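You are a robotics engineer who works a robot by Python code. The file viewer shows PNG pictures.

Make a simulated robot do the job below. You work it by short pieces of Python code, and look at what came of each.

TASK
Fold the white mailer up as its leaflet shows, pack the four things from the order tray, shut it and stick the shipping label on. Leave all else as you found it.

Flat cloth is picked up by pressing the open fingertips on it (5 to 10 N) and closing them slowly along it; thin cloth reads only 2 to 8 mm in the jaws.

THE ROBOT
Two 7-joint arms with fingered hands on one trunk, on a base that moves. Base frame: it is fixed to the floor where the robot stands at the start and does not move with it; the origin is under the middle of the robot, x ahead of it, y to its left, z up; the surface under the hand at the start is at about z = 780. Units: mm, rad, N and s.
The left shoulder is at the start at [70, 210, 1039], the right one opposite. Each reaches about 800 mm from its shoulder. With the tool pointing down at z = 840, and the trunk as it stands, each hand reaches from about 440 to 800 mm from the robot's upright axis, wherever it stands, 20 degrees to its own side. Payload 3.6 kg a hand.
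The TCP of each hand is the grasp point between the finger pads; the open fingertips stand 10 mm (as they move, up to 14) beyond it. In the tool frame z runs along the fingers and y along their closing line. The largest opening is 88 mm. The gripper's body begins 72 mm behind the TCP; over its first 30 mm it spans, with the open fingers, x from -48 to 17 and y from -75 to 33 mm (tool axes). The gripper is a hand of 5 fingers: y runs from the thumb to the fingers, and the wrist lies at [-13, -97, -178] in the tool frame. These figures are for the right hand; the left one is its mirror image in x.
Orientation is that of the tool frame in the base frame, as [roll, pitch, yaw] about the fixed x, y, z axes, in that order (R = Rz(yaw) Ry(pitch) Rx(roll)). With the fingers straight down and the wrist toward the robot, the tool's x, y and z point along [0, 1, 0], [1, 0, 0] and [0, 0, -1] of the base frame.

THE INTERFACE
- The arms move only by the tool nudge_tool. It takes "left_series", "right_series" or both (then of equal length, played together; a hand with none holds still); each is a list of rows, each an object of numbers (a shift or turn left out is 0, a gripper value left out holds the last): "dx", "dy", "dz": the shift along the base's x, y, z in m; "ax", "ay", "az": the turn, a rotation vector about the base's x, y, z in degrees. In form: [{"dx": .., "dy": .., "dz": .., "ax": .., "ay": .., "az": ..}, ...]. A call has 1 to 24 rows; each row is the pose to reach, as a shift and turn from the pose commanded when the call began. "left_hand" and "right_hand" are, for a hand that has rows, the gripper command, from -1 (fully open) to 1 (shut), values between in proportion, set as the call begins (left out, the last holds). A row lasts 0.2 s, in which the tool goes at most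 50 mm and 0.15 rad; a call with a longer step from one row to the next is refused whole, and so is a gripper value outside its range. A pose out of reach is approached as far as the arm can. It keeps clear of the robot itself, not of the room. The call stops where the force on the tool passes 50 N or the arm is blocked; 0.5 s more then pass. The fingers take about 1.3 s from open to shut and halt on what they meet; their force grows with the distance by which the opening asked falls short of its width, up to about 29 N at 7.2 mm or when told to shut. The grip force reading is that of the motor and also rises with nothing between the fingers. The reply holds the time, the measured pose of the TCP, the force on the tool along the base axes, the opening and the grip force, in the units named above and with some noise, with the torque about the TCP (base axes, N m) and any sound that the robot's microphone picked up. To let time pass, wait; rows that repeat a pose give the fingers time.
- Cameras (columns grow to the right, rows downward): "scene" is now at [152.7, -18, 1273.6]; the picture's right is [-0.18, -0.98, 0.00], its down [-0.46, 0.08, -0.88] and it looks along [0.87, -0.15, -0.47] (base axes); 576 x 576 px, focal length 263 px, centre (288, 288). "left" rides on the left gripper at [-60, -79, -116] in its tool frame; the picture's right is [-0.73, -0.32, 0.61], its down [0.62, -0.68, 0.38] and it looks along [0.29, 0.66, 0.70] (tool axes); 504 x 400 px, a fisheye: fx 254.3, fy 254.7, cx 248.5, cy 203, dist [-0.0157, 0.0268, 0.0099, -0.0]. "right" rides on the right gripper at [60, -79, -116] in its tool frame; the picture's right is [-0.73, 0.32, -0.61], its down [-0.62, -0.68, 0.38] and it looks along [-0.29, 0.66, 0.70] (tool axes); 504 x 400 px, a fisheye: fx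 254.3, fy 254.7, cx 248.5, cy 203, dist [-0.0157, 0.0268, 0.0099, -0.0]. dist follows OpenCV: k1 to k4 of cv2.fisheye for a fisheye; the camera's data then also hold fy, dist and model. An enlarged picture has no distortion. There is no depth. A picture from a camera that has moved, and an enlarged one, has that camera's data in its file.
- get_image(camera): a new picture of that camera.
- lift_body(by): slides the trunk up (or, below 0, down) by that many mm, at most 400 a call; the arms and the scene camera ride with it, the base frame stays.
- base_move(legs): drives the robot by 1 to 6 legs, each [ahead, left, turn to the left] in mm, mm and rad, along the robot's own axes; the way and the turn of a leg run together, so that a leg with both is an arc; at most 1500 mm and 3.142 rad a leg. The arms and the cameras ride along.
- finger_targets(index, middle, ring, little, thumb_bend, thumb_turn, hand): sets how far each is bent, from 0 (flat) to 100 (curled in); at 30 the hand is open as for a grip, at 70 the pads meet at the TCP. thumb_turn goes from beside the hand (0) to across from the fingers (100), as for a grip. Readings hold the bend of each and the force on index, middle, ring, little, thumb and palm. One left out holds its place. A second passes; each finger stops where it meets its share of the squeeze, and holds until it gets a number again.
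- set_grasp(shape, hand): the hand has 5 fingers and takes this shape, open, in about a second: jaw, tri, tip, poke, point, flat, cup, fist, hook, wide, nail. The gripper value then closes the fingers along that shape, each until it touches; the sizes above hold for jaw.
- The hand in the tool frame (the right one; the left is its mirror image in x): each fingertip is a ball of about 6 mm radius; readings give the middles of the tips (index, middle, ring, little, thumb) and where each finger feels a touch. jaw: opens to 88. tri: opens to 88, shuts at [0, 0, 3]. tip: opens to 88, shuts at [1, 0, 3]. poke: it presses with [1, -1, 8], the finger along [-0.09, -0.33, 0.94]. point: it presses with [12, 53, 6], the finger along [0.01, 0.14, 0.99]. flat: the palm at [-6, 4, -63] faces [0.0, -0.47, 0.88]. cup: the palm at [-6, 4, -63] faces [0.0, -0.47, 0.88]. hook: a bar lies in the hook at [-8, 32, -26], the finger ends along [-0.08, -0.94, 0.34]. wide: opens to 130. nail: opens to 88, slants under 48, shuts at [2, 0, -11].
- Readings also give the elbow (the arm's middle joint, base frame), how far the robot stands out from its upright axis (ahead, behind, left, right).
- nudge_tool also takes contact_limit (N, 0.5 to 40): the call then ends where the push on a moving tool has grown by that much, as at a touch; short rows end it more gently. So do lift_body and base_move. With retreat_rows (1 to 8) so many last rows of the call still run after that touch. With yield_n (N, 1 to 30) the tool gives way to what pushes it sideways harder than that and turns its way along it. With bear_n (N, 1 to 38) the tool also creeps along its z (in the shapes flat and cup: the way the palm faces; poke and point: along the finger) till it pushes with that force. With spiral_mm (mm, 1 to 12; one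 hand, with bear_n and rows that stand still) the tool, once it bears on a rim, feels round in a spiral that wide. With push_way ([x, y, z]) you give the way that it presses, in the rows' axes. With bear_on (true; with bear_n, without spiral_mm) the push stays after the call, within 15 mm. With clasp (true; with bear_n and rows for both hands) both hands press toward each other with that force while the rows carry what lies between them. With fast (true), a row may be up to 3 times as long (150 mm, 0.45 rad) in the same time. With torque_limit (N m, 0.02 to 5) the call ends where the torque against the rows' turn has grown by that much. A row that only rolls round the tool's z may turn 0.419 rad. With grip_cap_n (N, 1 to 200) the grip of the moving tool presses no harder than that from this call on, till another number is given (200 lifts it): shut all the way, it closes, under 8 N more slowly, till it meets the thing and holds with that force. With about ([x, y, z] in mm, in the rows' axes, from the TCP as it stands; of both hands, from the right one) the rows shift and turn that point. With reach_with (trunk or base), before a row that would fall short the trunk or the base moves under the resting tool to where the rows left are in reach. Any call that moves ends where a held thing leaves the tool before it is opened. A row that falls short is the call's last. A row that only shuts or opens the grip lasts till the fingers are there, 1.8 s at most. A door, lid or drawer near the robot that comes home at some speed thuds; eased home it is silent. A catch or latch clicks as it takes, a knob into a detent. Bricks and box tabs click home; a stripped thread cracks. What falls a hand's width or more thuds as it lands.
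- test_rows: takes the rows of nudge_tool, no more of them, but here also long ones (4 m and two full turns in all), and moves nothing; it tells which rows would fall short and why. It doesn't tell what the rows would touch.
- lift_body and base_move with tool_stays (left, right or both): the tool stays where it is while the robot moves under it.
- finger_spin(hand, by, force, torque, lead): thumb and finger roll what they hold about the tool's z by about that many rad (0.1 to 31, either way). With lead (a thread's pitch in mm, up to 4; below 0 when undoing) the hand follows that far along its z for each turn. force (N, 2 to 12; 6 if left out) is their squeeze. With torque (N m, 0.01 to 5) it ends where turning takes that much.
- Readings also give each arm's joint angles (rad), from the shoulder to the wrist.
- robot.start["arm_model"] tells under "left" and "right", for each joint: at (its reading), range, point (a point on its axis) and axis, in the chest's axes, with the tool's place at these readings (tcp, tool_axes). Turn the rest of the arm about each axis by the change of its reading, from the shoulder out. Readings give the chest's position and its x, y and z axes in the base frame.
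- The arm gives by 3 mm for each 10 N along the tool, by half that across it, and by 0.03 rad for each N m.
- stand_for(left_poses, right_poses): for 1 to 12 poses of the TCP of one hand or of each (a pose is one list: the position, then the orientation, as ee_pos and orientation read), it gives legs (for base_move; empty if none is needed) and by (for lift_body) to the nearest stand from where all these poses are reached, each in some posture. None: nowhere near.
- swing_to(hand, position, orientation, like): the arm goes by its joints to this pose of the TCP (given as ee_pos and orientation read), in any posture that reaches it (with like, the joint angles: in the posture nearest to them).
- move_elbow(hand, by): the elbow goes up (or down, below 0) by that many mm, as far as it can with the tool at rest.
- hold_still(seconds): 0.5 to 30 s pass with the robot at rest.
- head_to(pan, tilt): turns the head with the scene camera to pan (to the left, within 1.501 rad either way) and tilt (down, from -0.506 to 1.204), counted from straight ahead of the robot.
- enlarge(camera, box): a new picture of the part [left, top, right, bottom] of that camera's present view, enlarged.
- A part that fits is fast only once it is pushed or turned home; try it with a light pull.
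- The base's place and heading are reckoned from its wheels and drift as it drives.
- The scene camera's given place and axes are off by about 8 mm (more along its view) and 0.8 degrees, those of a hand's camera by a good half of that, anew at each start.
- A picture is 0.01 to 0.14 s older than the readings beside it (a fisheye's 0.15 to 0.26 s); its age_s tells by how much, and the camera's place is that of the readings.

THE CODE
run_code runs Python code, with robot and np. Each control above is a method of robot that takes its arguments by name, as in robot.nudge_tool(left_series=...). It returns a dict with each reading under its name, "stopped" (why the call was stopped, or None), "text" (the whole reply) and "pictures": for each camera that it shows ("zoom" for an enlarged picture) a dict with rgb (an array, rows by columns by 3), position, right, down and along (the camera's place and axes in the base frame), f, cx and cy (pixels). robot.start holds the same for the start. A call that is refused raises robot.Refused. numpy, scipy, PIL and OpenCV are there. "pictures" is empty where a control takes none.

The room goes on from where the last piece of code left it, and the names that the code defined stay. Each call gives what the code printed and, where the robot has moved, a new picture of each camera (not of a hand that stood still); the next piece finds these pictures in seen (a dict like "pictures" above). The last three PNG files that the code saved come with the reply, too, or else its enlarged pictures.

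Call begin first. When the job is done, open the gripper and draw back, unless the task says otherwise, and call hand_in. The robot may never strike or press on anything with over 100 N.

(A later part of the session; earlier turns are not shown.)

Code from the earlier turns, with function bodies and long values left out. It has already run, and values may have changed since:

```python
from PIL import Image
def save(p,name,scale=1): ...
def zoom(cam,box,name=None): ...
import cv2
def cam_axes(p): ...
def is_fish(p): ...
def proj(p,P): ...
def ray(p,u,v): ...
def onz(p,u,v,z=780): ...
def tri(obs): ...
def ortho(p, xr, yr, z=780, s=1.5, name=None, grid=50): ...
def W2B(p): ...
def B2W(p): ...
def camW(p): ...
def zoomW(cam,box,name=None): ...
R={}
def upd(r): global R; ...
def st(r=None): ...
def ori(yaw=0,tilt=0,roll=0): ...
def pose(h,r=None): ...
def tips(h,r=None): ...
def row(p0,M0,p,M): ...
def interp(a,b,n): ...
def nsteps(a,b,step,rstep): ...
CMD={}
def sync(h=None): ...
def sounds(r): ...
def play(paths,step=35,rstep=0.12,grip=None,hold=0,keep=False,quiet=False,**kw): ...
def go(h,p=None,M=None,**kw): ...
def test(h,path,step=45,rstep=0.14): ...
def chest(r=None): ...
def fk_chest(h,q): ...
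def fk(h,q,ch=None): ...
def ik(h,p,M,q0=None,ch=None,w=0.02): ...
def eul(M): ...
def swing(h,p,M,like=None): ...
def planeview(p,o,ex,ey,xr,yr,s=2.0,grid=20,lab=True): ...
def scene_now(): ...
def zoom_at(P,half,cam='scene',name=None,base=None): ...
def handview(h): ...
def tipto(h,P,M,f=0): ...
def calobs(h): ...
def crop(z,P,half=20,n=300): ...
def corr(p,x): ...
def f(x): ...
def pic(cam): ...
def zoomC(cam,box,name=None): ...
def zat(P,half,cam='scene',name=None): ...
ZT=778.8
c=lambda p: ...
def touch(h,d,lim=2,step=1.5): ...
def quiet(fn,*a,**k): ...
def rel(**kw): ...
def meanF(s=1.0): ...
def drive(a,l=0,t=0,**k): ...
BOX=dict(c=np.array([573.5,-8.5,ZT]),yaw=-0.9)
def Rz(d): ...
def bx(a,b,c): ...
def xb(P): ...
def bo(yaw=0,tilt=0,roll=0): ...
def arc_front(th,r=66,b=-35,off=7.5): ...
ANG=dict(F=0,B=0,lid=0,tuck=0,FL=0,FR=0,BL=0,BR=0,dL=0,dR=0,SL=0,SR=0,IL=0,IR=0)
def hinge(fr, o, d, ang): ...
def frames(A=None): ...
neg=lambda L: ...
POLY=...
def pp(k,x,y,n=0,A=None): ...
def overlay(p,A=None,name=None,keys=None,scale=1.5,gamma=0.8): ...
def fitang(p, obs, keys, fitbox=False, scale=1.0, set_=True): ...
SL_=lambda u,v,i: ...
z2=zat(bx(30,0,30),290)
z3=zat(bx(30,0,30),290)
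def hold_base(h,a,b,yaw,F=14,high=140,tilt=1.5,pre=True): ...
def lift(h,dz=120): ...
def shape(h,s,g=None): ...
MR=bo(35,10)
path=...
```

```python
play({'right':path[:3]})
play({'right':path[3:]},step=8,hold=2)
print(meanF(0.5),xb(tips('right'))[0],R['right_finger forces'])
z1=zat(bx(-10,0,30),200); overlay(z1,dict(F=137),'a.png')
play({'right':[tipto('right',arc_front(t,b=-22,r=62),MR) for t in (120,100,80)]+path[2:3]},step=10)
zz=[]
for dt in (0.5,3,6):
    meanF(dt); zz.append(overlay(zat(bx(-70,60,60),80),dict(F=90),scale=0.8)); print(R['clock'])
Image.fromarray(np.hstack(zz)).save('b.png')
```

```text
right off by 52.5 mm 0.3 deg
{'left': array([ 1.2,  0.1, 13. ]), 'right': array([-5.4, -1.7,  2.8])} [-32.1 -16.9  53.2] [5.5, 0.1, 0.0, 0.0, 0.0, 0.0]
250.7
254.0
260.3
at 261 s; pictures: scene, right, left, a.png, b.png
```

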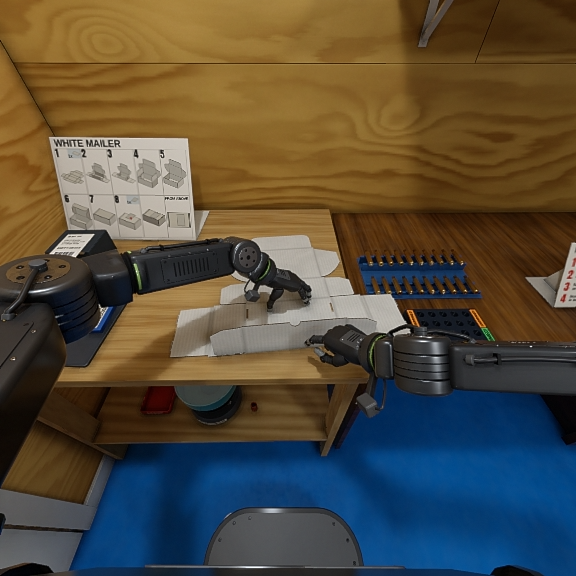

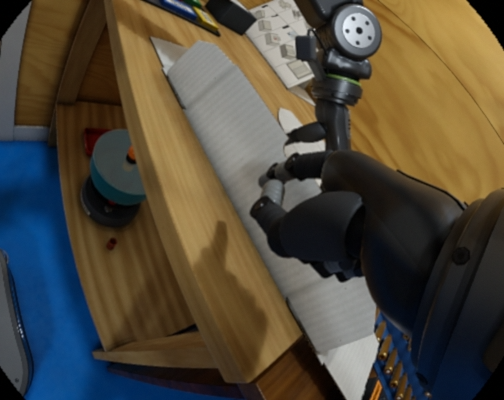

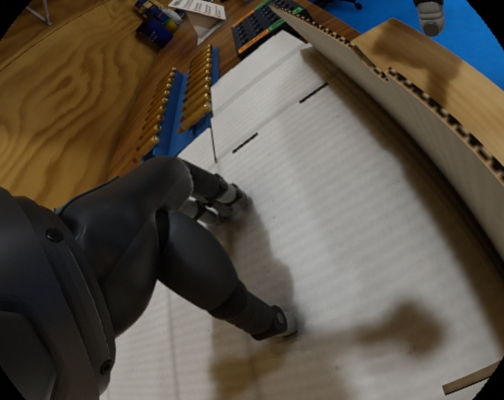

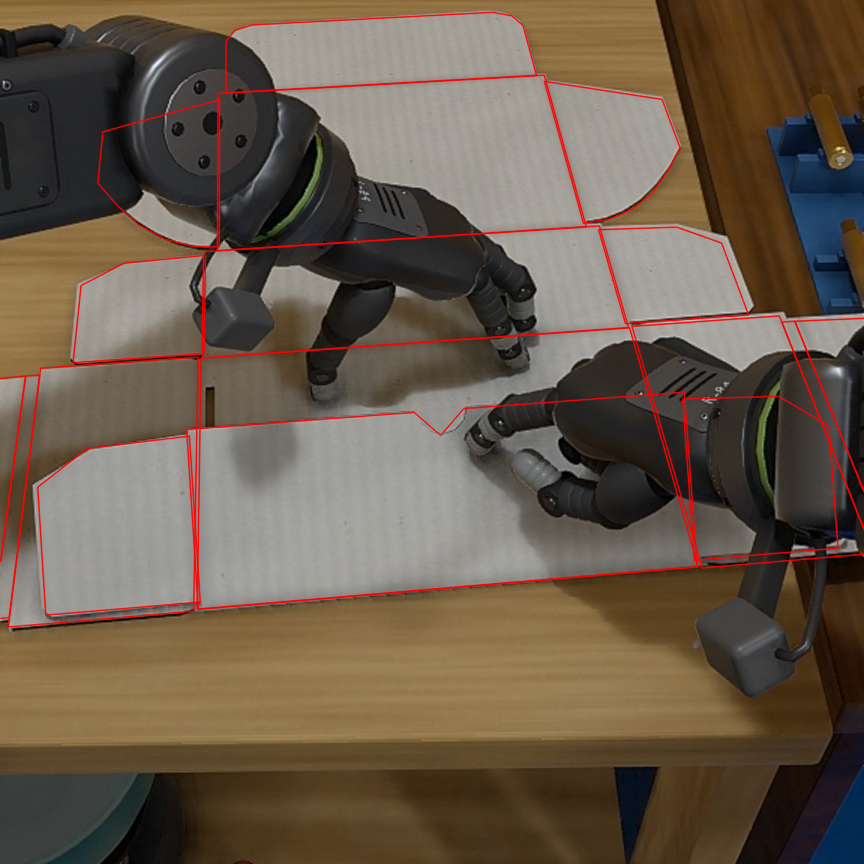

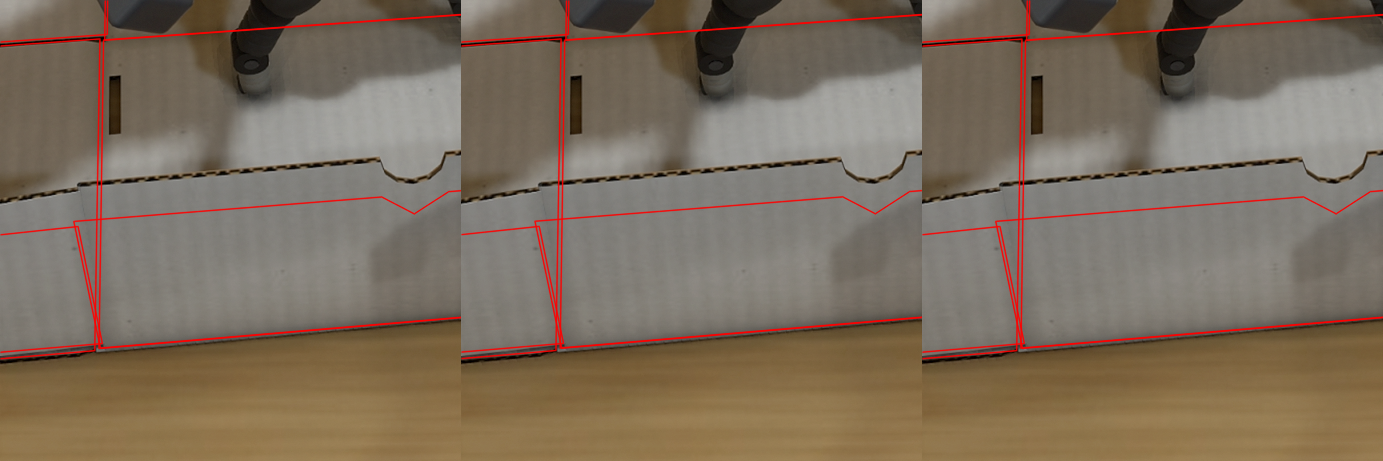

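```python
_play=play
class Halt(Exception): pass
def play(paths,tol=9,**kw):
    r=_play(paths,**kw)
    if r['stopped']:
        if 'contact_limit' in kw and 'changed by as much' in r['stopped']: return r
        raise Halt(r['stopped'])
    for h in paths:
        e=np.linalg.norm(pose(h)[0]-np.asarray(paths[h][-1][0]))
        if e>tol and not kw.get('quiet') and 'bear_n' not in kw and 'yield_n' not in kw:
            print([l for l in r['text'].split('\n') if 'short' in l]); sync(h); raise Halt(f'{h} off by {e:.1f}')
    return r
def dense(h,path,step=60,rstep=0.3):
    out=[];prev=pose(h)
    for p,M in path:
        q=(np.asarray(p,float),M); out+=interp(prev,q,nsteps(prev,q,step,rstep)); prev=q
    if len(out)>24: out=[out[i] for i in np.unique(np.round(np.linspace(0,len(out)-1,24)).astype(int))]
    return out
def chk(h,path):
    t=test(h,dense(h,path)).split('\n')[0]
    if not t.startswith('every'): print(t); return False
    return True
MR=bo(60,0)
path=[tipto('right',bx(-105,-40,105),MR),tipto('right',bx(-40,-45,105),MR),tipto('right',bx(-42,-45,70),MR)]
p2=[tipto('right',arc_front(t,b=-45,r=68,off=-7.5),MR) for t in (100,85,72,62)]
if chk('right',path+p2):
    play({'right':path},step=20); play({'right':p2},step=8,hold=2)
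    print(meanF(0.5),xb(tips('right'))[0],R['right_finger forces'])
    z1=zat(bx(-70,0,50),130); i1=overlay(z1,dict(F=62),scale=1)
    play({'right':p2[::-1][1:]+path[::-1][:2]},step=10)
    z1=zat(bx(-70,0,50),130); i2=overlay(z1,dict(F=90),scale=1)
    Image.fromarray(np.hstack([i1,i2])).save('a.png')
```

```text
{'left': array([-0. , -0. , 14.5]), 'right': array([1.1, 1.1, 0.2])} [-96.6 -45.6  66.2] [1.3, 0.0, 0.0, 0.0, 0.1, 0.1]
at 272 s; pictures: scene, right, a.png
```

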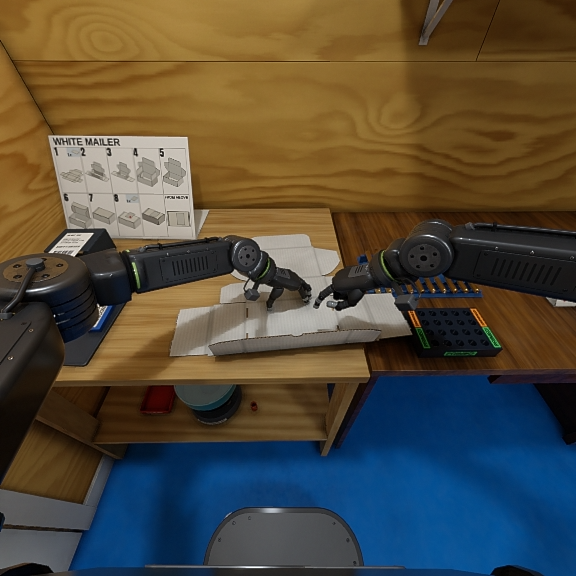

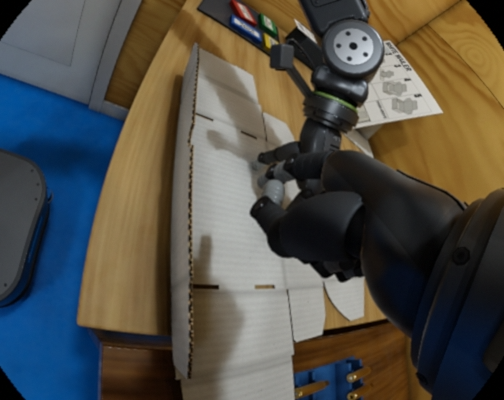

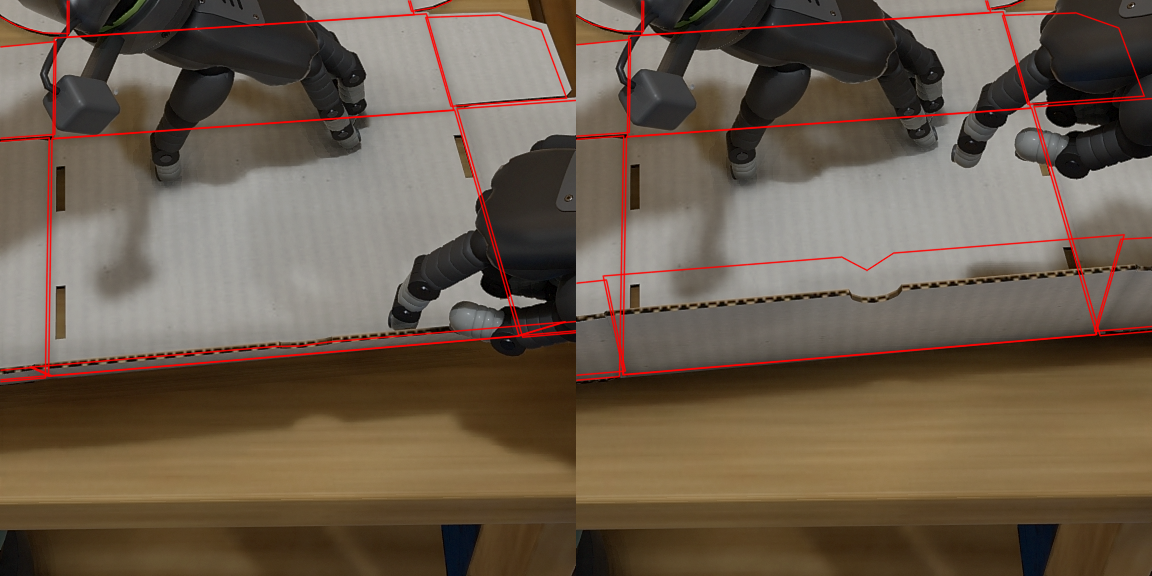

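```python
MR=bo(45,5)
path=[tipto('right',bx(-108,-35,105),MR),tipto('right',bx(-108,-30,60),MR)]
p2=[tipto('right',arc_front(t,b=-30,r=60),MR) for t in (80,95,110,118,124.5)]
if chk('right',path+p2):
    play({'right':path},step=20); play({'right':p2},step=8,hold=2)
    t=xb(tips('right'))[0]; print(t,R['right_finger forces'],np.degrees(np.arctan2(t[2]-1.5,-(t[0]+72.7))+np.arcsin(7.5/np.hypot(t[2]-1.5,t[0]+72.7))))
    play({'right':p2[::-1][2:]+[tipto('right',bx(-98,-40,105),MR)]},step=10)
    z1=zat(bx(-50,0,50),160); i2=overlay(z1,dict(F=90),'a.png')
```

```text
[-45.9 -31.9  57.3] [2.8, 0.0, 0.0, 0.0, 0.0, 0.0] 122.64284247613061
at 282 s; pictures: scene, right, a.png
```

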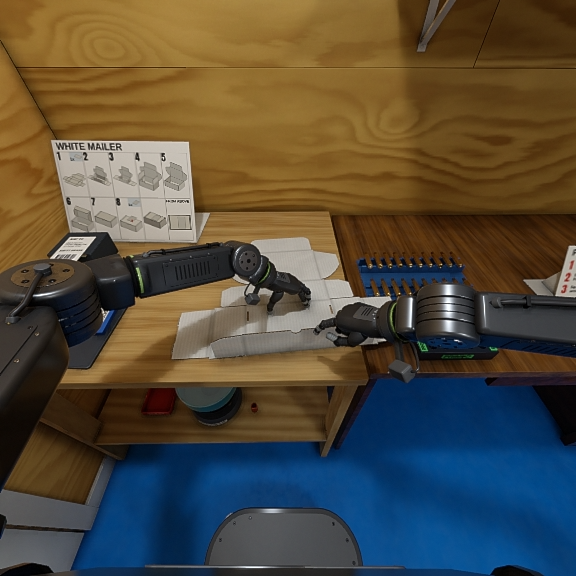

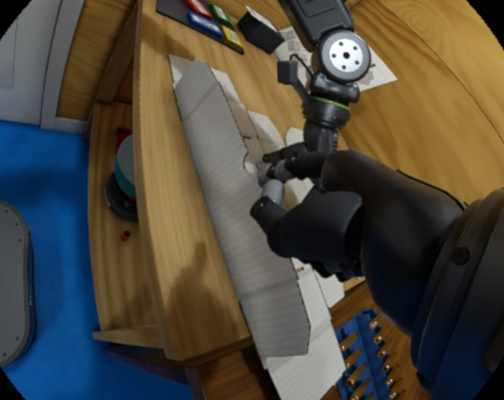

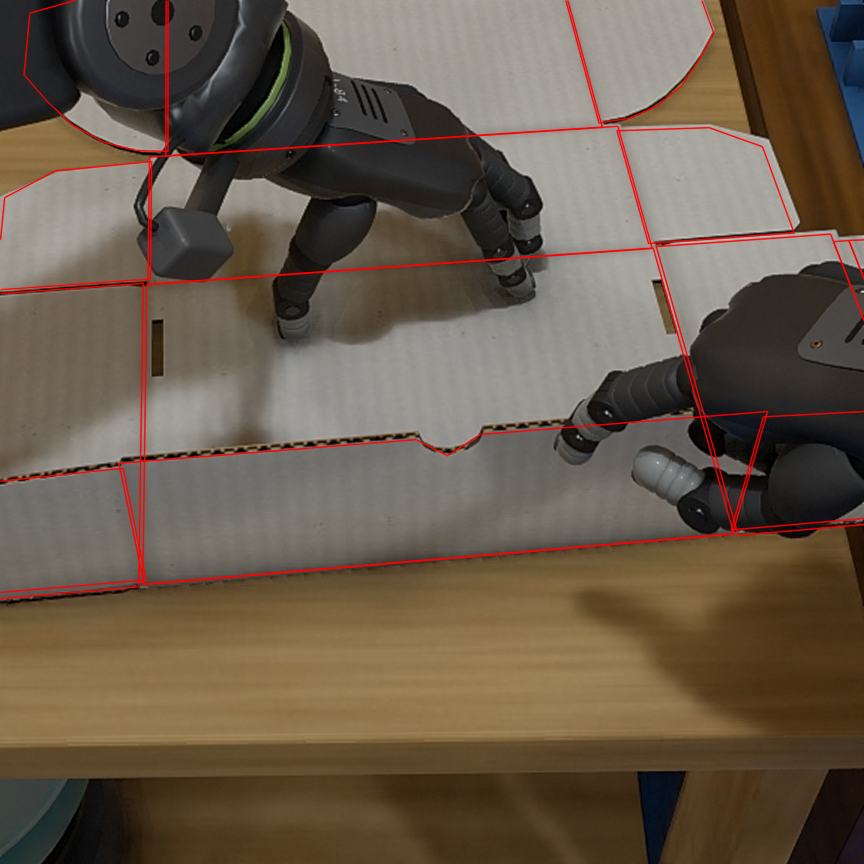

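```python
ANG['F']=91
lift('left',130); play({'right':[tipto('right',bx(-60,-120,160),bo(35,0)),tipto('right',bx(120,-160,120),ori(20,0))]})
shape('left','point')
ML,MR=ori(-20,0),ori(20,0)
play({'left':[tipto('left',bx(160,146,100),ML),tipto('left',bx(160,146,20),ML)],'right':[tipto('right',bx(160,-148,100),MR),tipto('right',bx(160,-148,20),MR)]},hold=1)
for h in('left','right'):
    print(quiet(touch,h,[0,0,784.5-tips(h)[0][2]],2),xb(tips(h)[0]),R[h+'_finger forces'])
z1=zat(bx(100,0,0),220); overlay(z1,None,'a.png')
```

```text
left off by 4.1 mm 0.2 deg
False [159.2 147.8   5.1] [0.5, 0.0, 0.1, 0.1, 0.1, 0.0]
True [ 157.9 -148.2    4.6] [1.2, 0.1, 0.1, 0.0, 0.0, 0.0]
at 300 s; pictures: scene, right, left, a.png
```

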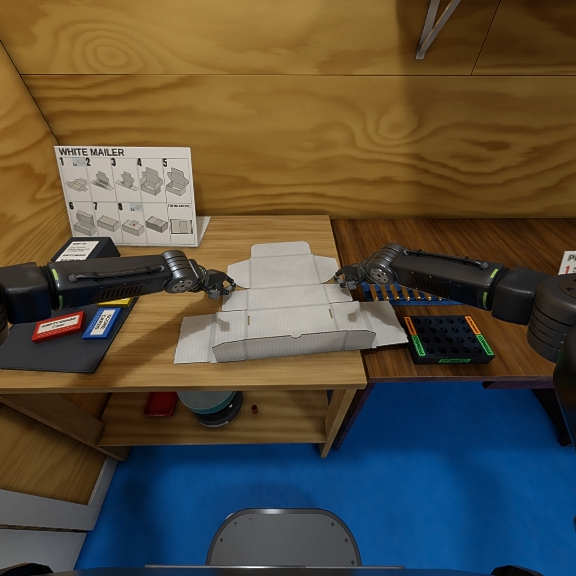

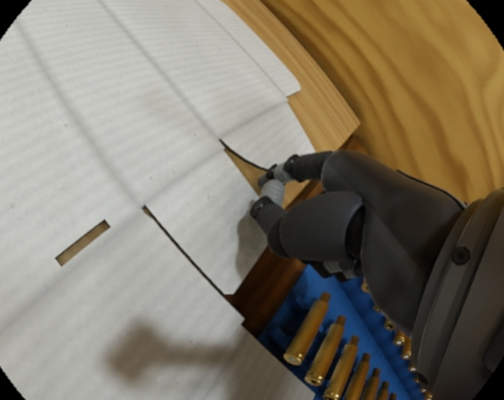

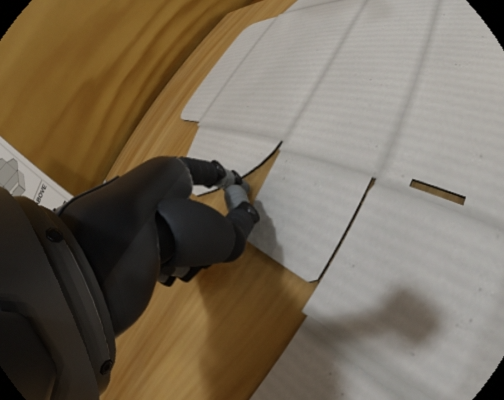

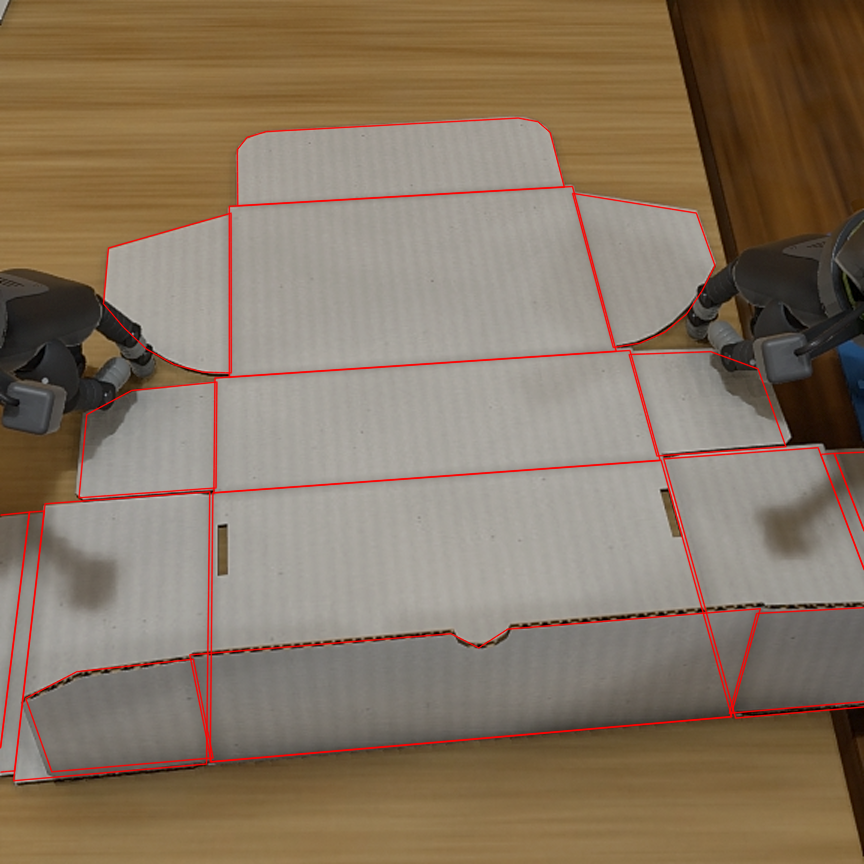

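```python
def at_pose(c,yaw,a,b,z): return np.array([c[0],c[1],ZT])+Rz(yaw)@np.array([a,b,z],float)
wps=[((593.7,-12.1),6.2),((560,-6),1.5),((515,-8),-2.5)]
play({'left':[tipto('left',at_pose(c,y,153,147,5.3),ML) for c,y in wps],'right':[tipto('right',at_pose(c,y,153,-148,5.0),MR) for c,y in wps]},step=6,keep=True)
print(R['left_finger forces'],R['right_finger forces'])
rel(left=[2,0,0],right=[2,0,0]); rel(left=[0,0,120],right=[0,0,120])
play({'left':[tipto('left',[660,290,950],ML)],'right':[tipto('right',[660,-300,950],MR)]})
BOX['c']=np.array([515,-8,ZT]); BOX['yaw']=-2.5
z1=zat(bx(60,0,0),330); overlay(z1,None,'a.png')
```

```text
[0.4, 0.0, 0.1, 0.0, 0.1, 0.0] [2.0, 0.0, 0.1, 0.1, 0.0, 0.0]
at 308 s; pictures: scene, right, left, a.png
```

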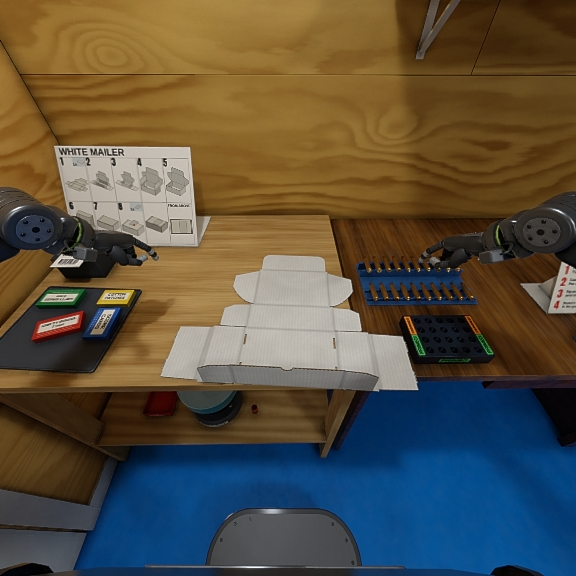

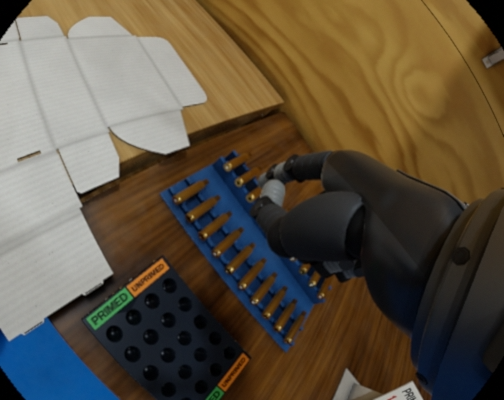

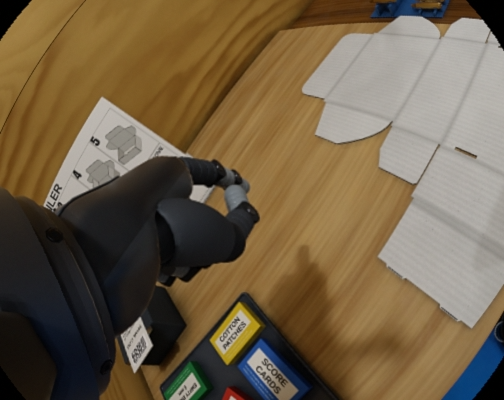

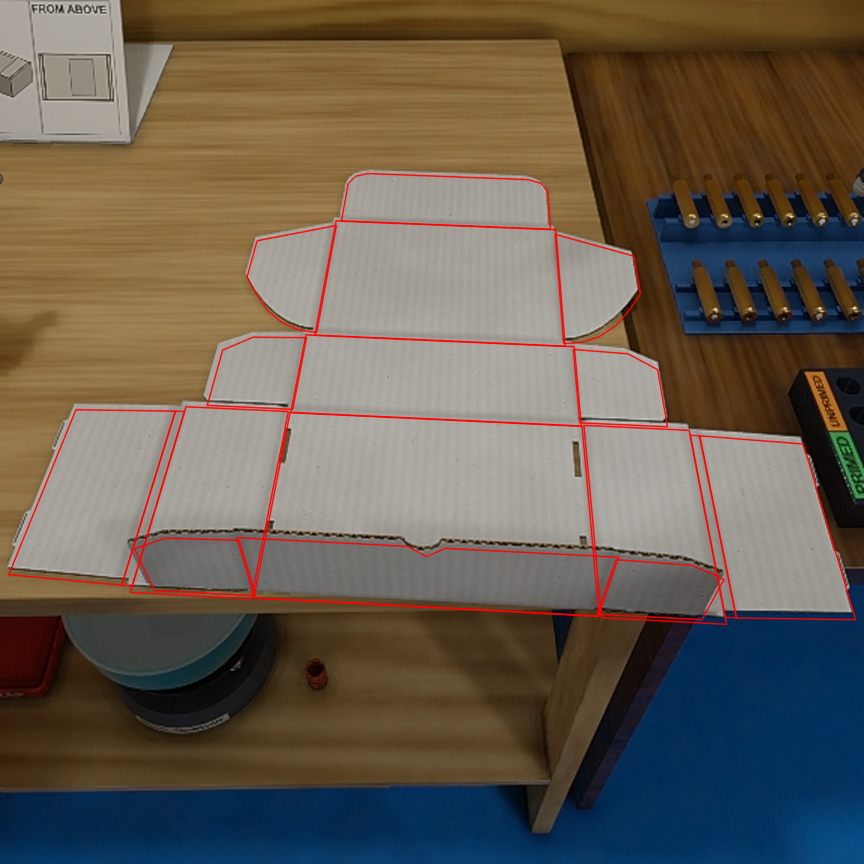

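```python
fitang(z1,[SL_(285,445,1),SL_(577,459,3),('lid',141.5,-103,556,227),('lid',141.5,103,335,219),('SR',79,73.5,689,424)],[],fitbox=True,scale=1.5)
BOX['yaw']=float(BOX['yaw'])
MCP=np.array([[3,29,-66],[-9,31,-67],[-21,29,-69],[-32,25,-72.]])
def spheres_tool(h,T):
    T=np.array(T,float).copy()
    if h=='left': T[:,0]*=-1
    S=[]
    def seg(n,a,b,r0,r1,k):
        for t in np.linspace(0,1,k): S.append((n,np.asarray(a,float)*(1-t)+np.asarray(b,float)*t,r0*(1-t)+r1*t))
    for i,n in enumerate(('index','middle','ring','little')):
        l1,l2=((40,32),(42,33),(41,32),(34,28))[i]; d=T[i]-MCP[i]; L=np.linalg.norm(d); e=d/L
        x=min(l1,(l1**2-l2**2+L*L)/(2*L)) if L<l1+l2 else L*l1/(l1+l2); y=np.sqrt(max(0,l1**2-x*x)) if L<l1+l2 else 0
        nrm=np.array([0,e[2],-e[1]]); nrm/=np.linalg.norm(nrm); P=MCP[i]+e*x+nrm*y
        seg(n+'P',MCP[i],P,8,7,5); seg(n,P,T[i],7,6,6)
    B=np.array([0,-22,-76.]); d=T[4]-B; L=np.linalg.norm(d); e=d/L; l1,l2=38,48
    x=(l1**2-l2**2+L*L)/(2*L) if L<l1+l2 else L*l1/(l1+l2); y=np.sqrt(max(0,l1**2-x*x)) if L<l1+l2 else 0
    nrm=np.array([0,-e[2],e[1]]); nrm/=np.linalg.norm(nrm); P=B+e*x+nrm*y
    seg('thumbP',B,P,13,10,4); seg('thumb',P,T[4],8,7,7)
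    for x in(-2,-14,-26): seg('palm',[x,20,-71],[x,-38,-100],14,20,5)
    for t in np.arange(8)*np.pi/4:
        for s,r in((0,22),(22,28)): S.append(('ring_',np.array([-13,-50,-116.])-s*np.array([0,.605,.796])+r*(np.cos(t)*np.array([1,0,0])+np.sin(t)*np.array([0,.796,-.605])),13))
    S.append(('wrist',np.array([-13,-97,-178.]),52)); S.append(('cam',np.array([63,-86,-123.]),20)); S.append(('cam',np.array([35,-70,-125.]),10))
    N=[s[0] for s in S]; C=np.array([s[1] for s in S]); Rr=np.array([s[2] for s in S])
    if h=='left': C[:,0]*=-1
    return N,C,Rr
from matplotlib.path import Path as MPath
def poly_dist(P,fr,L):
    O,ex,ey,n=fr; q=np.stack([(P-O)@ex,(P-O)@ey],1); d=(P-O)@n; L=np.array(L,float); best=np.full(len(P),1e9)
    for a,b in zip(L,np.roll(L,-1,0)):
        t=np.clip((q-a)@(b-a)/((b-a)@(b-a)),0,1); best=np.minimum(best,np.linalg.norm(q-a-t[:,None]*(b-a),axis=1))
    best[MPath(L).contains_points(q)]=0
    return np.hypot(best,d)
def clear(h,pm,A=None,T=None,lim=6,show=True,tag=''):
    N,C,Rr=spheres_tool(h,R[h+'_fingertips'] if T is None else T); P=pm[0]+C@pm[1].T; F=frames(A); out={}
    for k in POLY:
        d=poly_dist(P,F[k],POLY[k])-Rr-1.5
        for n,x in zip(N,d):
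            if x<lim: out[(k,n)]=min(out.get((k,n),99),x)
    on=(P[:,0]>445-Rr)&(P[:,1]>-168-Rr*0.5)
    for n,x,o in zip(N,P[:,2]-Rr-ZT,on):
        if o and x<lim: out[('table',n)]=min(out.get(('table',n),99),x)
    s=' '.join(f'{k}/{n}:{x:.0f}' for (k,n),x in sorted(out.items(),key=lambda e:e[1]))
    if show: print(tag,h,s or 'clear')
    return out
def hh(pl,pr,TL=None,TR=None):
    a=spheres_tool('left',TL or R['left_fingertips']); b=spheres_tool('right',TR or R['right_fingertips'])
    P=pl[0]+a[1]@pl[1].T; Q=pr[0]+b[1]@pr[1].T; D=np.linalg.norm(P[:,None]-Q[None],axis=2)-a[2][:,None]-b[2][None]
    i,j=np.unravel_index(D.argmin(),D.shape); return round(D.min()),a[0][i],b[0][j]
upd(robot.set_grasp(shape='jaw',hand='left'))
play({'left':[pose('left')]},grip={'left':-0.3},hold=6); print(R['left_grip_width'],R['left_fingertips'])
upd(robot.set_grasp(shape='flat',hand='right')); 
upd(robot.finger_targets(hand='right',thumb_bend=60,thumb_turn=30)); meanF(0.6); print(R['right_fingertips'],R['right_bend'])
for B in (0,90,110,123): clear('left',(bx(-25,-45,11),bo(-20,1.5)),dict(B=B),lim=12,tag=B)
```

```text
{} {'c': array([519.1,  -7.4, 778.8]), 'yaw': np.float64(-2.5973597433474103)} res [ 1.4  0.7  1.   1.  -1.3 -0.9  0.7 -1.8 -1.7  1.1]
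Traceback (most recent call last):
  File "code43", line 26, in <module>
    from matplotlib.path import Path as MPath
ModuleNotFoundError: No module named 'matplotlib'
at 308 s; pictures: none, as the robot has not moved
```

```python
def inside(q,L):
    c=np.zeros(len(q),bool)
    for a,b in zip(L,np.roll(L,-1,0)):
        if a[1]==b[1]: continue
        c^=((a[1]>q[:,1])!=(b[1]>q[:,1]))&(q[:,0]<(b[0]-a[0])*(q[:,1]-a[1])/(b[1]-a[1])+a[0])
    return c
def poly_dist(P,fr,L):
    O,ex,ey,n=fr; q=np.stack([(P-O)@ex,(P-O)@ey],1); d=(P-O)@n; L=np.array(L,float); best=np.full(len(P),1e9)
    for a,b in zip(L,np.roll(L,-1,0)):
        t=np.clip((q-a)@(b-a)/((b-a)@(b-a)),0,1); best=np.minimum(best,np.linalg.norm(q-a-t[:,None]*(b-a),axis=1))
    best[inside(q,L)]=0
    return np.hypot(best,d)
def clear(h,pm,A=None,T=None,lim=6,show=True,tag=''):
    N,C,Rr=spheres_tool(h,R[h+'_fingertips'] if T is None else T); P=pm[0]+C@pm[1].T; F=frames(A); out={}
    for k in POLY:
        d=poly_dist(P,F[k],POLY[k])-Rr-1.5
        for n,x in zip(N,d):
            if x<lim: out[(k,n)]=min(out.get((k,n),99),x)
    on=(P[:,0]>447-Rr)&(P[:,1]>-167-Rr)
    for n,x,o in zip(N,P[:,2]-Rr-ZT,on):
        if o and x<lim: out[('table',n)]=min(out.get(('table',n),99),x)
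    s=' '.join(f'{k}/{n}:{x:.0f}' for (k,n),x in sorted(out.items(),key=lambda e:e[1]))
    if show: print(tag,h,s or 'clear')
    return out
def hh(pl,pr,TL=None,TR=None):
    a=spheres_tool('left',TL or R['left_fingertips']); b=spheres_tool('right',TR or R['right_fingertips'])
    P=pl[0]+a[1]@pl[1].T; Q=pr[0]+b[1]@pr[1].T; D=np.linalg.norm(P[:,None]-Q[None],axis=2)-a[2][:,None]-b[2][None]
    i,j=np.unravel_index(D.argmin(),D.shape); return round(D.min()),a[0][i],b[0][j]
def drawhand(im,p,h,scale):
    N,C,Rr=spheres_tool(h,R[h+'_fingertips']); q,M=pose(h); P=q+C@M.T
    for x,r in zip(P,Rr):
        uv=proj(p,x)*scale; cv2.circle(im,(int(uv[0]),int(uv[1])),int(r*p['f']*scale/((x-p['position'])@p['along'])),(0,255,0),1)
    return im
upd(robot.set_grasp(shape='jaw',hand='left'))
play({'left':[pose('left')]},grip={'left':-0.3},hold=6); print(R['left_grip_width'],R['left_fingertips'])
upd(robot.set_grasp(shape='flat',hand='right')); 
upd(robot.finger_targets(hand='right',thumb_bend=60,thumb_turn=30)); meanF(0.6); print(R['right_fingertips'],R['right_bend'])
for B in (0,90,110,123): clear('left',(bx(-25,-45,11),bo(-20,1.5)),dict(B=B),lim=12,tag=B)
ims=[]
for h in('left','right'):
    z=zat(pose(h)[0]+pose(h)[1]@[0,-20,-70],170); ims.append(drawhand(np.clip(255*(z['rgb']/255.)**0.6,0,255).astype(np.uint8),z,h,1))
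Image.fromarray(np.hstack(ims)).save('a.png')
```

```text
58.1 [[-5.1, 35.4, 3.8], [8.8, 35.3, 3.0], [23.2, 35.0, 0.9], [35.3, 36.4, -11.0], [0.5, -35.1, 4.0]]
[[10.2, 81.0, -21.1], [-9.4, 90.0, -15.1], [-28.3, 82.1, -20.4], [-46.6, 63.0, -28.2], [67.5, -9.1, -27.6]] [0.0, 0.0, 0.0, 1.0, 61.0, 28.0]
0 left F/thumbP:-5 base/thumb:-4 F/thumb:-3 table/thumb:-1 base/index:-1 base/middle:-0 base/ring:2 table/index:2 table/middle:3 table/ring:5 F/palm:10
90 left F/thumbP:-5 base/thumb:-4 F/thumb:-3 table/thumb:-1 base/index:-1 base/middle:-0 base/ring:2 table/index:2 table/middle:3 table/ring:5 F/palm:10
110 left F/thumbP:-5 base/thumb:-4 F/thumb:-3 table/thumb:-1 base/index:-1 base/middle:-0 base/ring:2 table/index:2 table/middle:3 table/ring:5 F/palm:10
123 left F/thumbP:-5 base/thumb:-4 F/thumb:-3 table/thumb:-1 base/index:-1 base/middle:-0 lid/littleP:0 lid/palm:1 lid/ringP:2 base/ring:2 table/index:2 table/middle:3 tuck/wrist:4 lid/middleP:5 table/ring:5 B/ringP:7 B/middleP:9 B/littleP:10 F/palm:10 lid/indexP:10
at 314 s; pictures: scene, right, left, a.png
```

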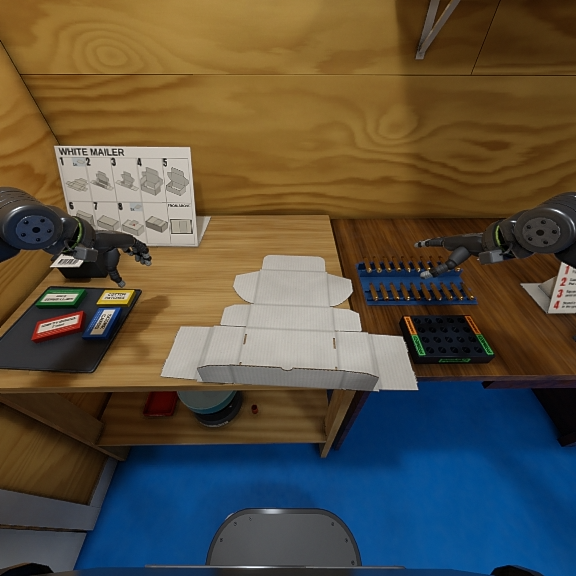

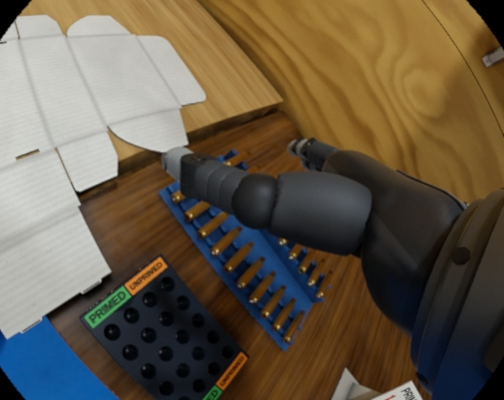

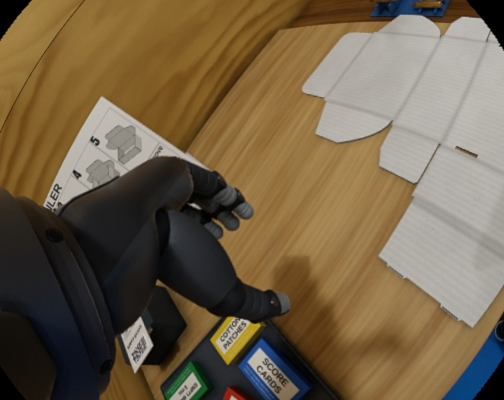

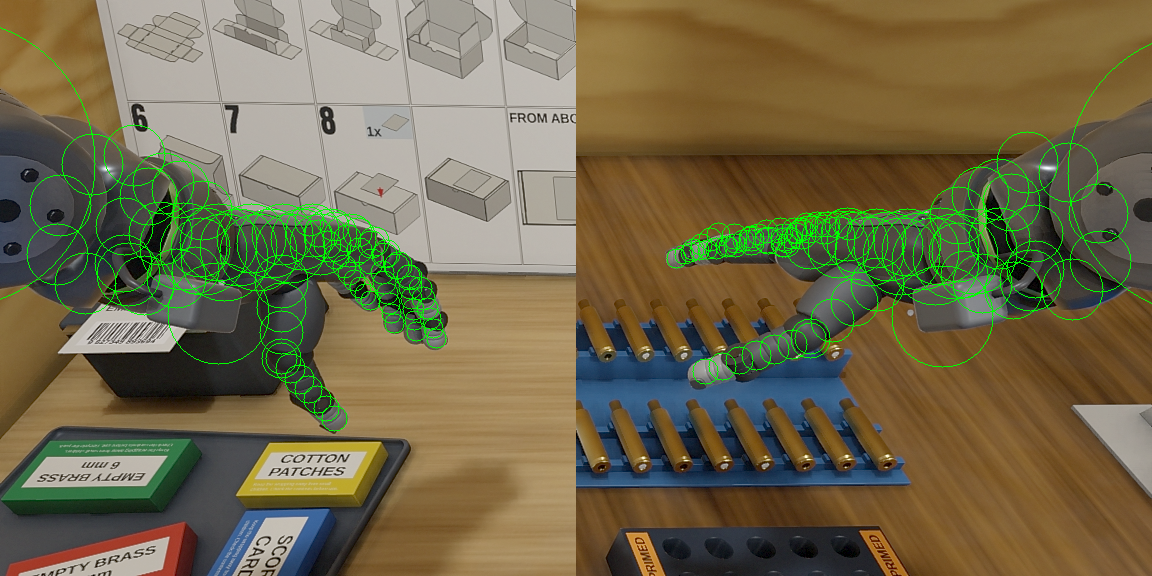

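```python
upd(robot.set_grasp(shape='flat',hand='right')); meanF(0.8); print(R['right_fingertips'])
drive(60)
z1=zat(bx(90,-60,0),220); overlay(z1,None,'a.png')
def arc_back(th,r,b,off=7.5):
    t=np.radians(th); return bx(72.7+r*np.cos(t)+off*np.sin(t),b,1.5+r*np.sin(t)-off*np.cos(t))
MR=bo(75,0)
p1=[tipto('right',bx(225,-200,90),MR,1),tipto('right',bx(225,-186,15),MR,1),tipto('right',bx(225,-183,0),MR,1),tipto('right',bx(225,-177,-7),MR,1),tipto('right',bx(225,-163,-8),MR,1)]
p2=[tipto('right',arc_back(t,r,b),bo(y,0),0) for t,r,b,y in[(5,136,-160,75),(15,145,-152,78),(30,155,-148,82),(45,158,-147,86),(60,158,-146,90),(75,158,-146,92),(90,158,-146,94),(100,158,-146,96)]]
print(chk('right',p1+p2))
for q in p1[2:]: clear('right',q)
for q,t in zip(p2,(5,15,30,45,60,75,90,100)): clear('right',q,dict(B=t*0.82,lid=min(t*0.5,20),dR=min(t,20)),tag=t)
print(chk('left',[(bx(-17,-40,140),bo(-25,0)),(bx(-17,-40,8),bo(-25,0))]))
clear('left',(bx(-17,-40,13),bo(-25,0)))
```

```text
[[10.2, 81.0, -21.1], [-9.4, 90.0, -15.1], [-28.3, 82.1, -20.4], [-45.9, 63.8, -30.1], [34.5, 46.8, -38.9]]
base W [126.7   1.9] 0.17188733853924712 None
True
 right dR/middle:4
 right dR/middle:2 dR/index:5
 right dR/middle:-7 dR/index:-4 dR/ring:-2
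5 right dR/index:-5 dR/middle:-2 dR/ring:1 dR/middleP:1
15 right dR/indexP:-7 dR/index:-7 dR/middleP:6
30 right dR/thumb:3 dR/indexP:5 dR/index:6
45 right dR/thumb:4
60 right dR/thumb:4
75 right dR/thumb:5
90 right dR/index:-1
100 right dR/index:-5
True
 left base/thumb:-1 base/index:0 base/middle:1 table/thumb:2 base/ring:3 table/index:3 table/middle:4 F/thumbP:5
at 317 s; pictures: scene, right, left, a.png
```

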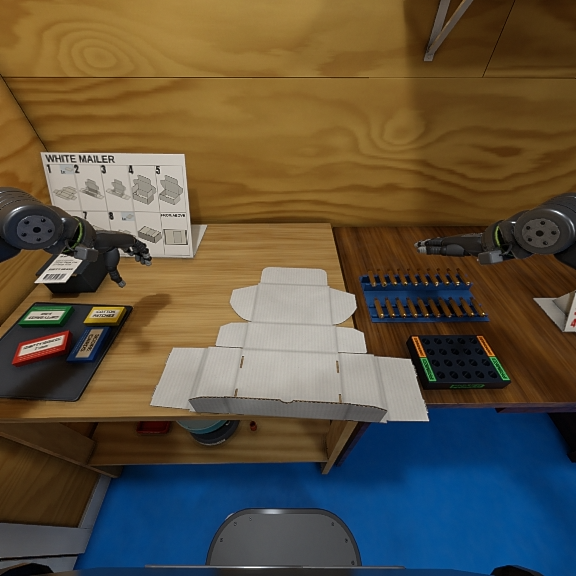

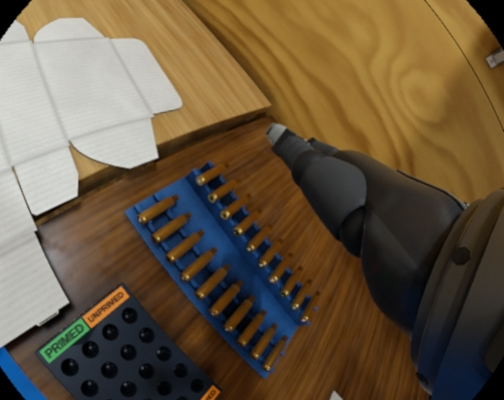

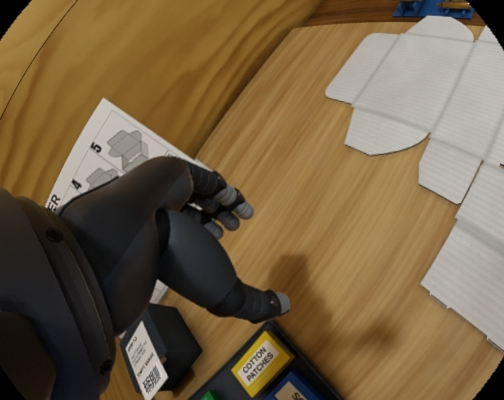

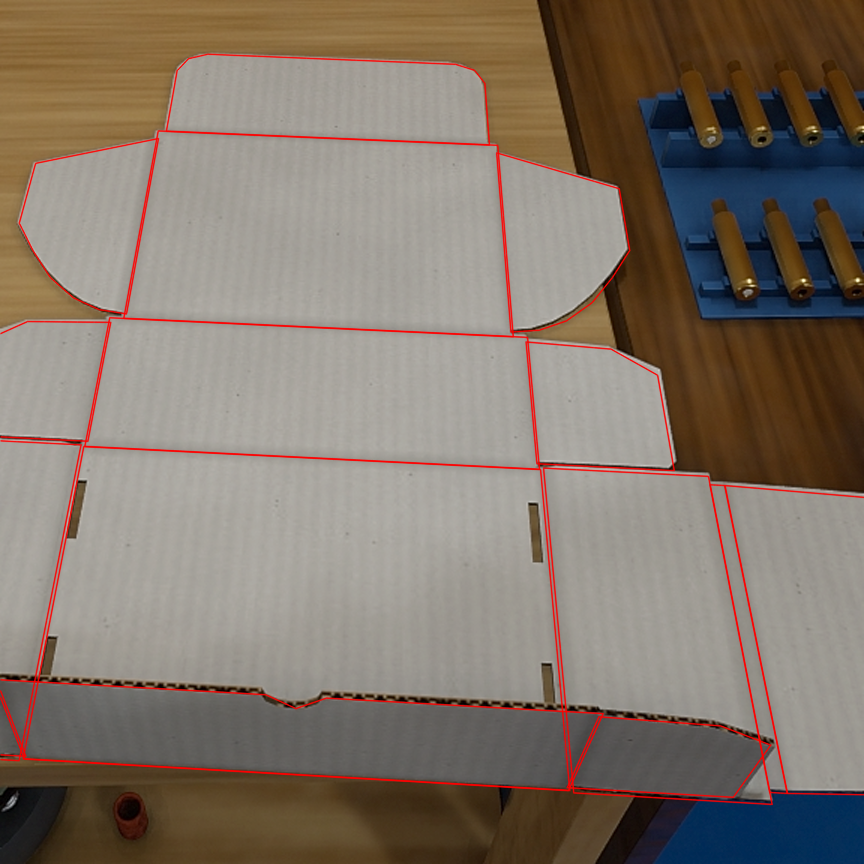

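```python
hold_base('left',-14,-40,-25,F=16,tilt=0)
play({'right':p1[:1]}); play({'right':p1[1:2]},step=15,hold=1); print(xb(tips('right')))
z1=zat(bx(215,-185,0),80); i1=overlay(z1,None,scale=1)
play({'right':p1[2:]},step=3,contact_limit=4); print(xb(tips('right')),R['right_finger forces'])
z1=zat(bx(215,-185,0),80); i2=overlay(z1,None,scale=1)
Image.fromarray(np.hstack([i1,i2])).save('a.png')
```

```text
left off by 4.2 mm 0.4 deg
hold left [-1.   1.4 17.2] [0.1, 10.7, 0.0, 0.0, 7.6, 0.0] [[17.0, -60.0, 11.0], [22.0, -47.0, 11.0], [-45.0, -27.0, 10.0]]
[[ 204.9 -189.    20.3]
 [ 226.1 -185.5   14.3]
 [ 242.3 -198.    19.6]
 [ 254.5 -220.2   29.4]
 [ 172.5 -215.6   38.3]]
[[ 203.9 -167.    -3.3]
 [ 225.1 -167.4  -10.4]
 [ 241.3 -176.1   -3.7]
 [ 253.4 -198.4    6.1]
 [ 171.3 -193.6   14.2]] [0.0, 2.9, 0.0, 0.0, 0.1, 0.0]
at 336 s; pictures: scene, right, left, a.png
```

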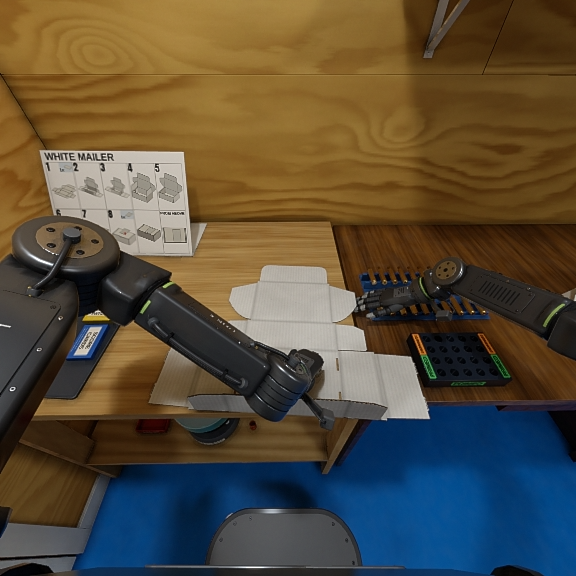

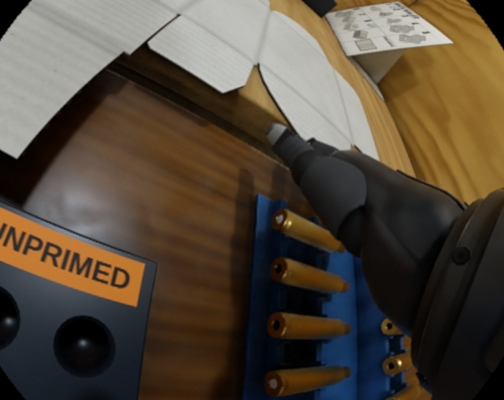

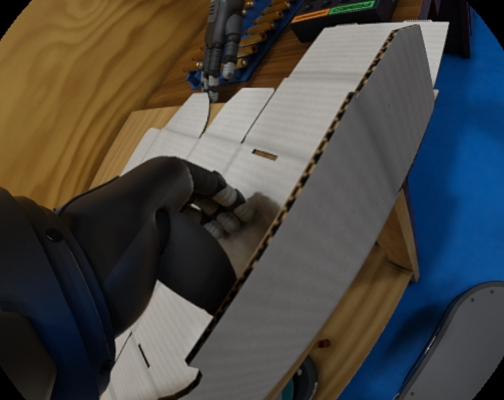

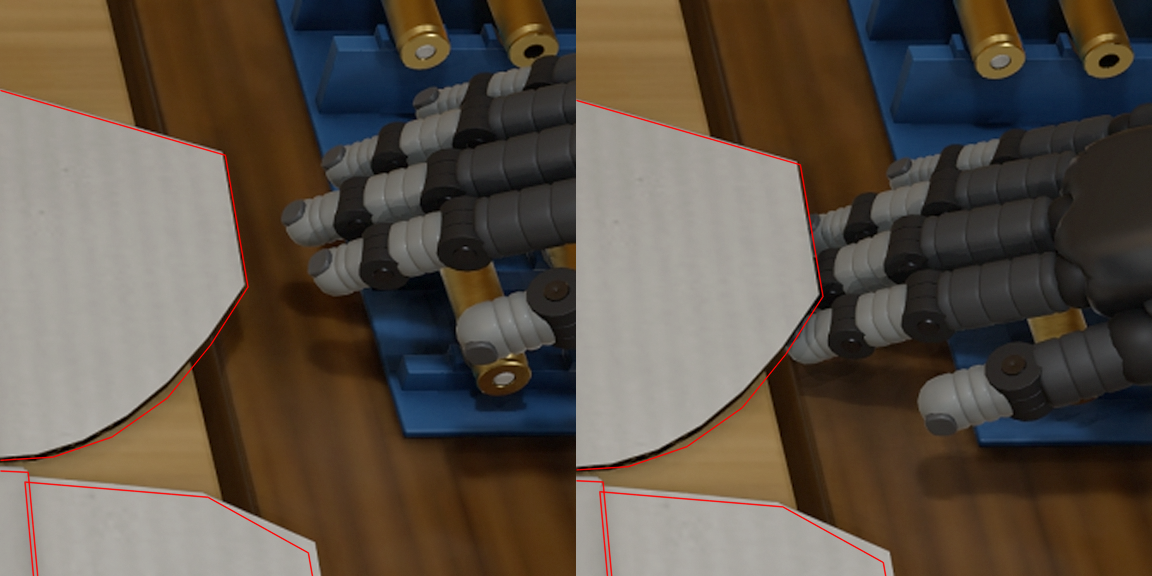

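```python
q=[tipto('right',bx(226,-167,0),MR,1),tipto('right',bx(227,-162,14),MR,1),tipto('right',bx(232,-153,32),bo(78,0),1),tipto('right',arc_back(20,172,-146),bo(80,0),1),tipto('right',arc_back(32,174,-141),bo(84,0),1)]
play({'right':q},step=5,keep=True); print(meanF(0.5),xb(tips('right')),R['right_finger forces'],R['left_finger forces'])
z1=zat(bx(150,-60,50),210); overlay(z1,dict(B=20,lid=15,dR=20),'a.png')
```

```text
{'left': array([-0. ,  2.1, 16.3]), 'right': array([ 0.5, -0.8, -1.3])} [[ 203.8 -144.6   91.4]
 [ 223.  -138.2   86.7]
 [ 241.9 -147.    91.8]
 [ 257.5 -167.   101.6]
 [ 175.7 -175.6  110.1]] [0.0, 1.6, 0.0, 0.1, 0.0, 0.1] [3.1, 6.8, 0.0, 0.0, 6.4, 0.0]
at 341 s; pictures: scene, right, a.png
```

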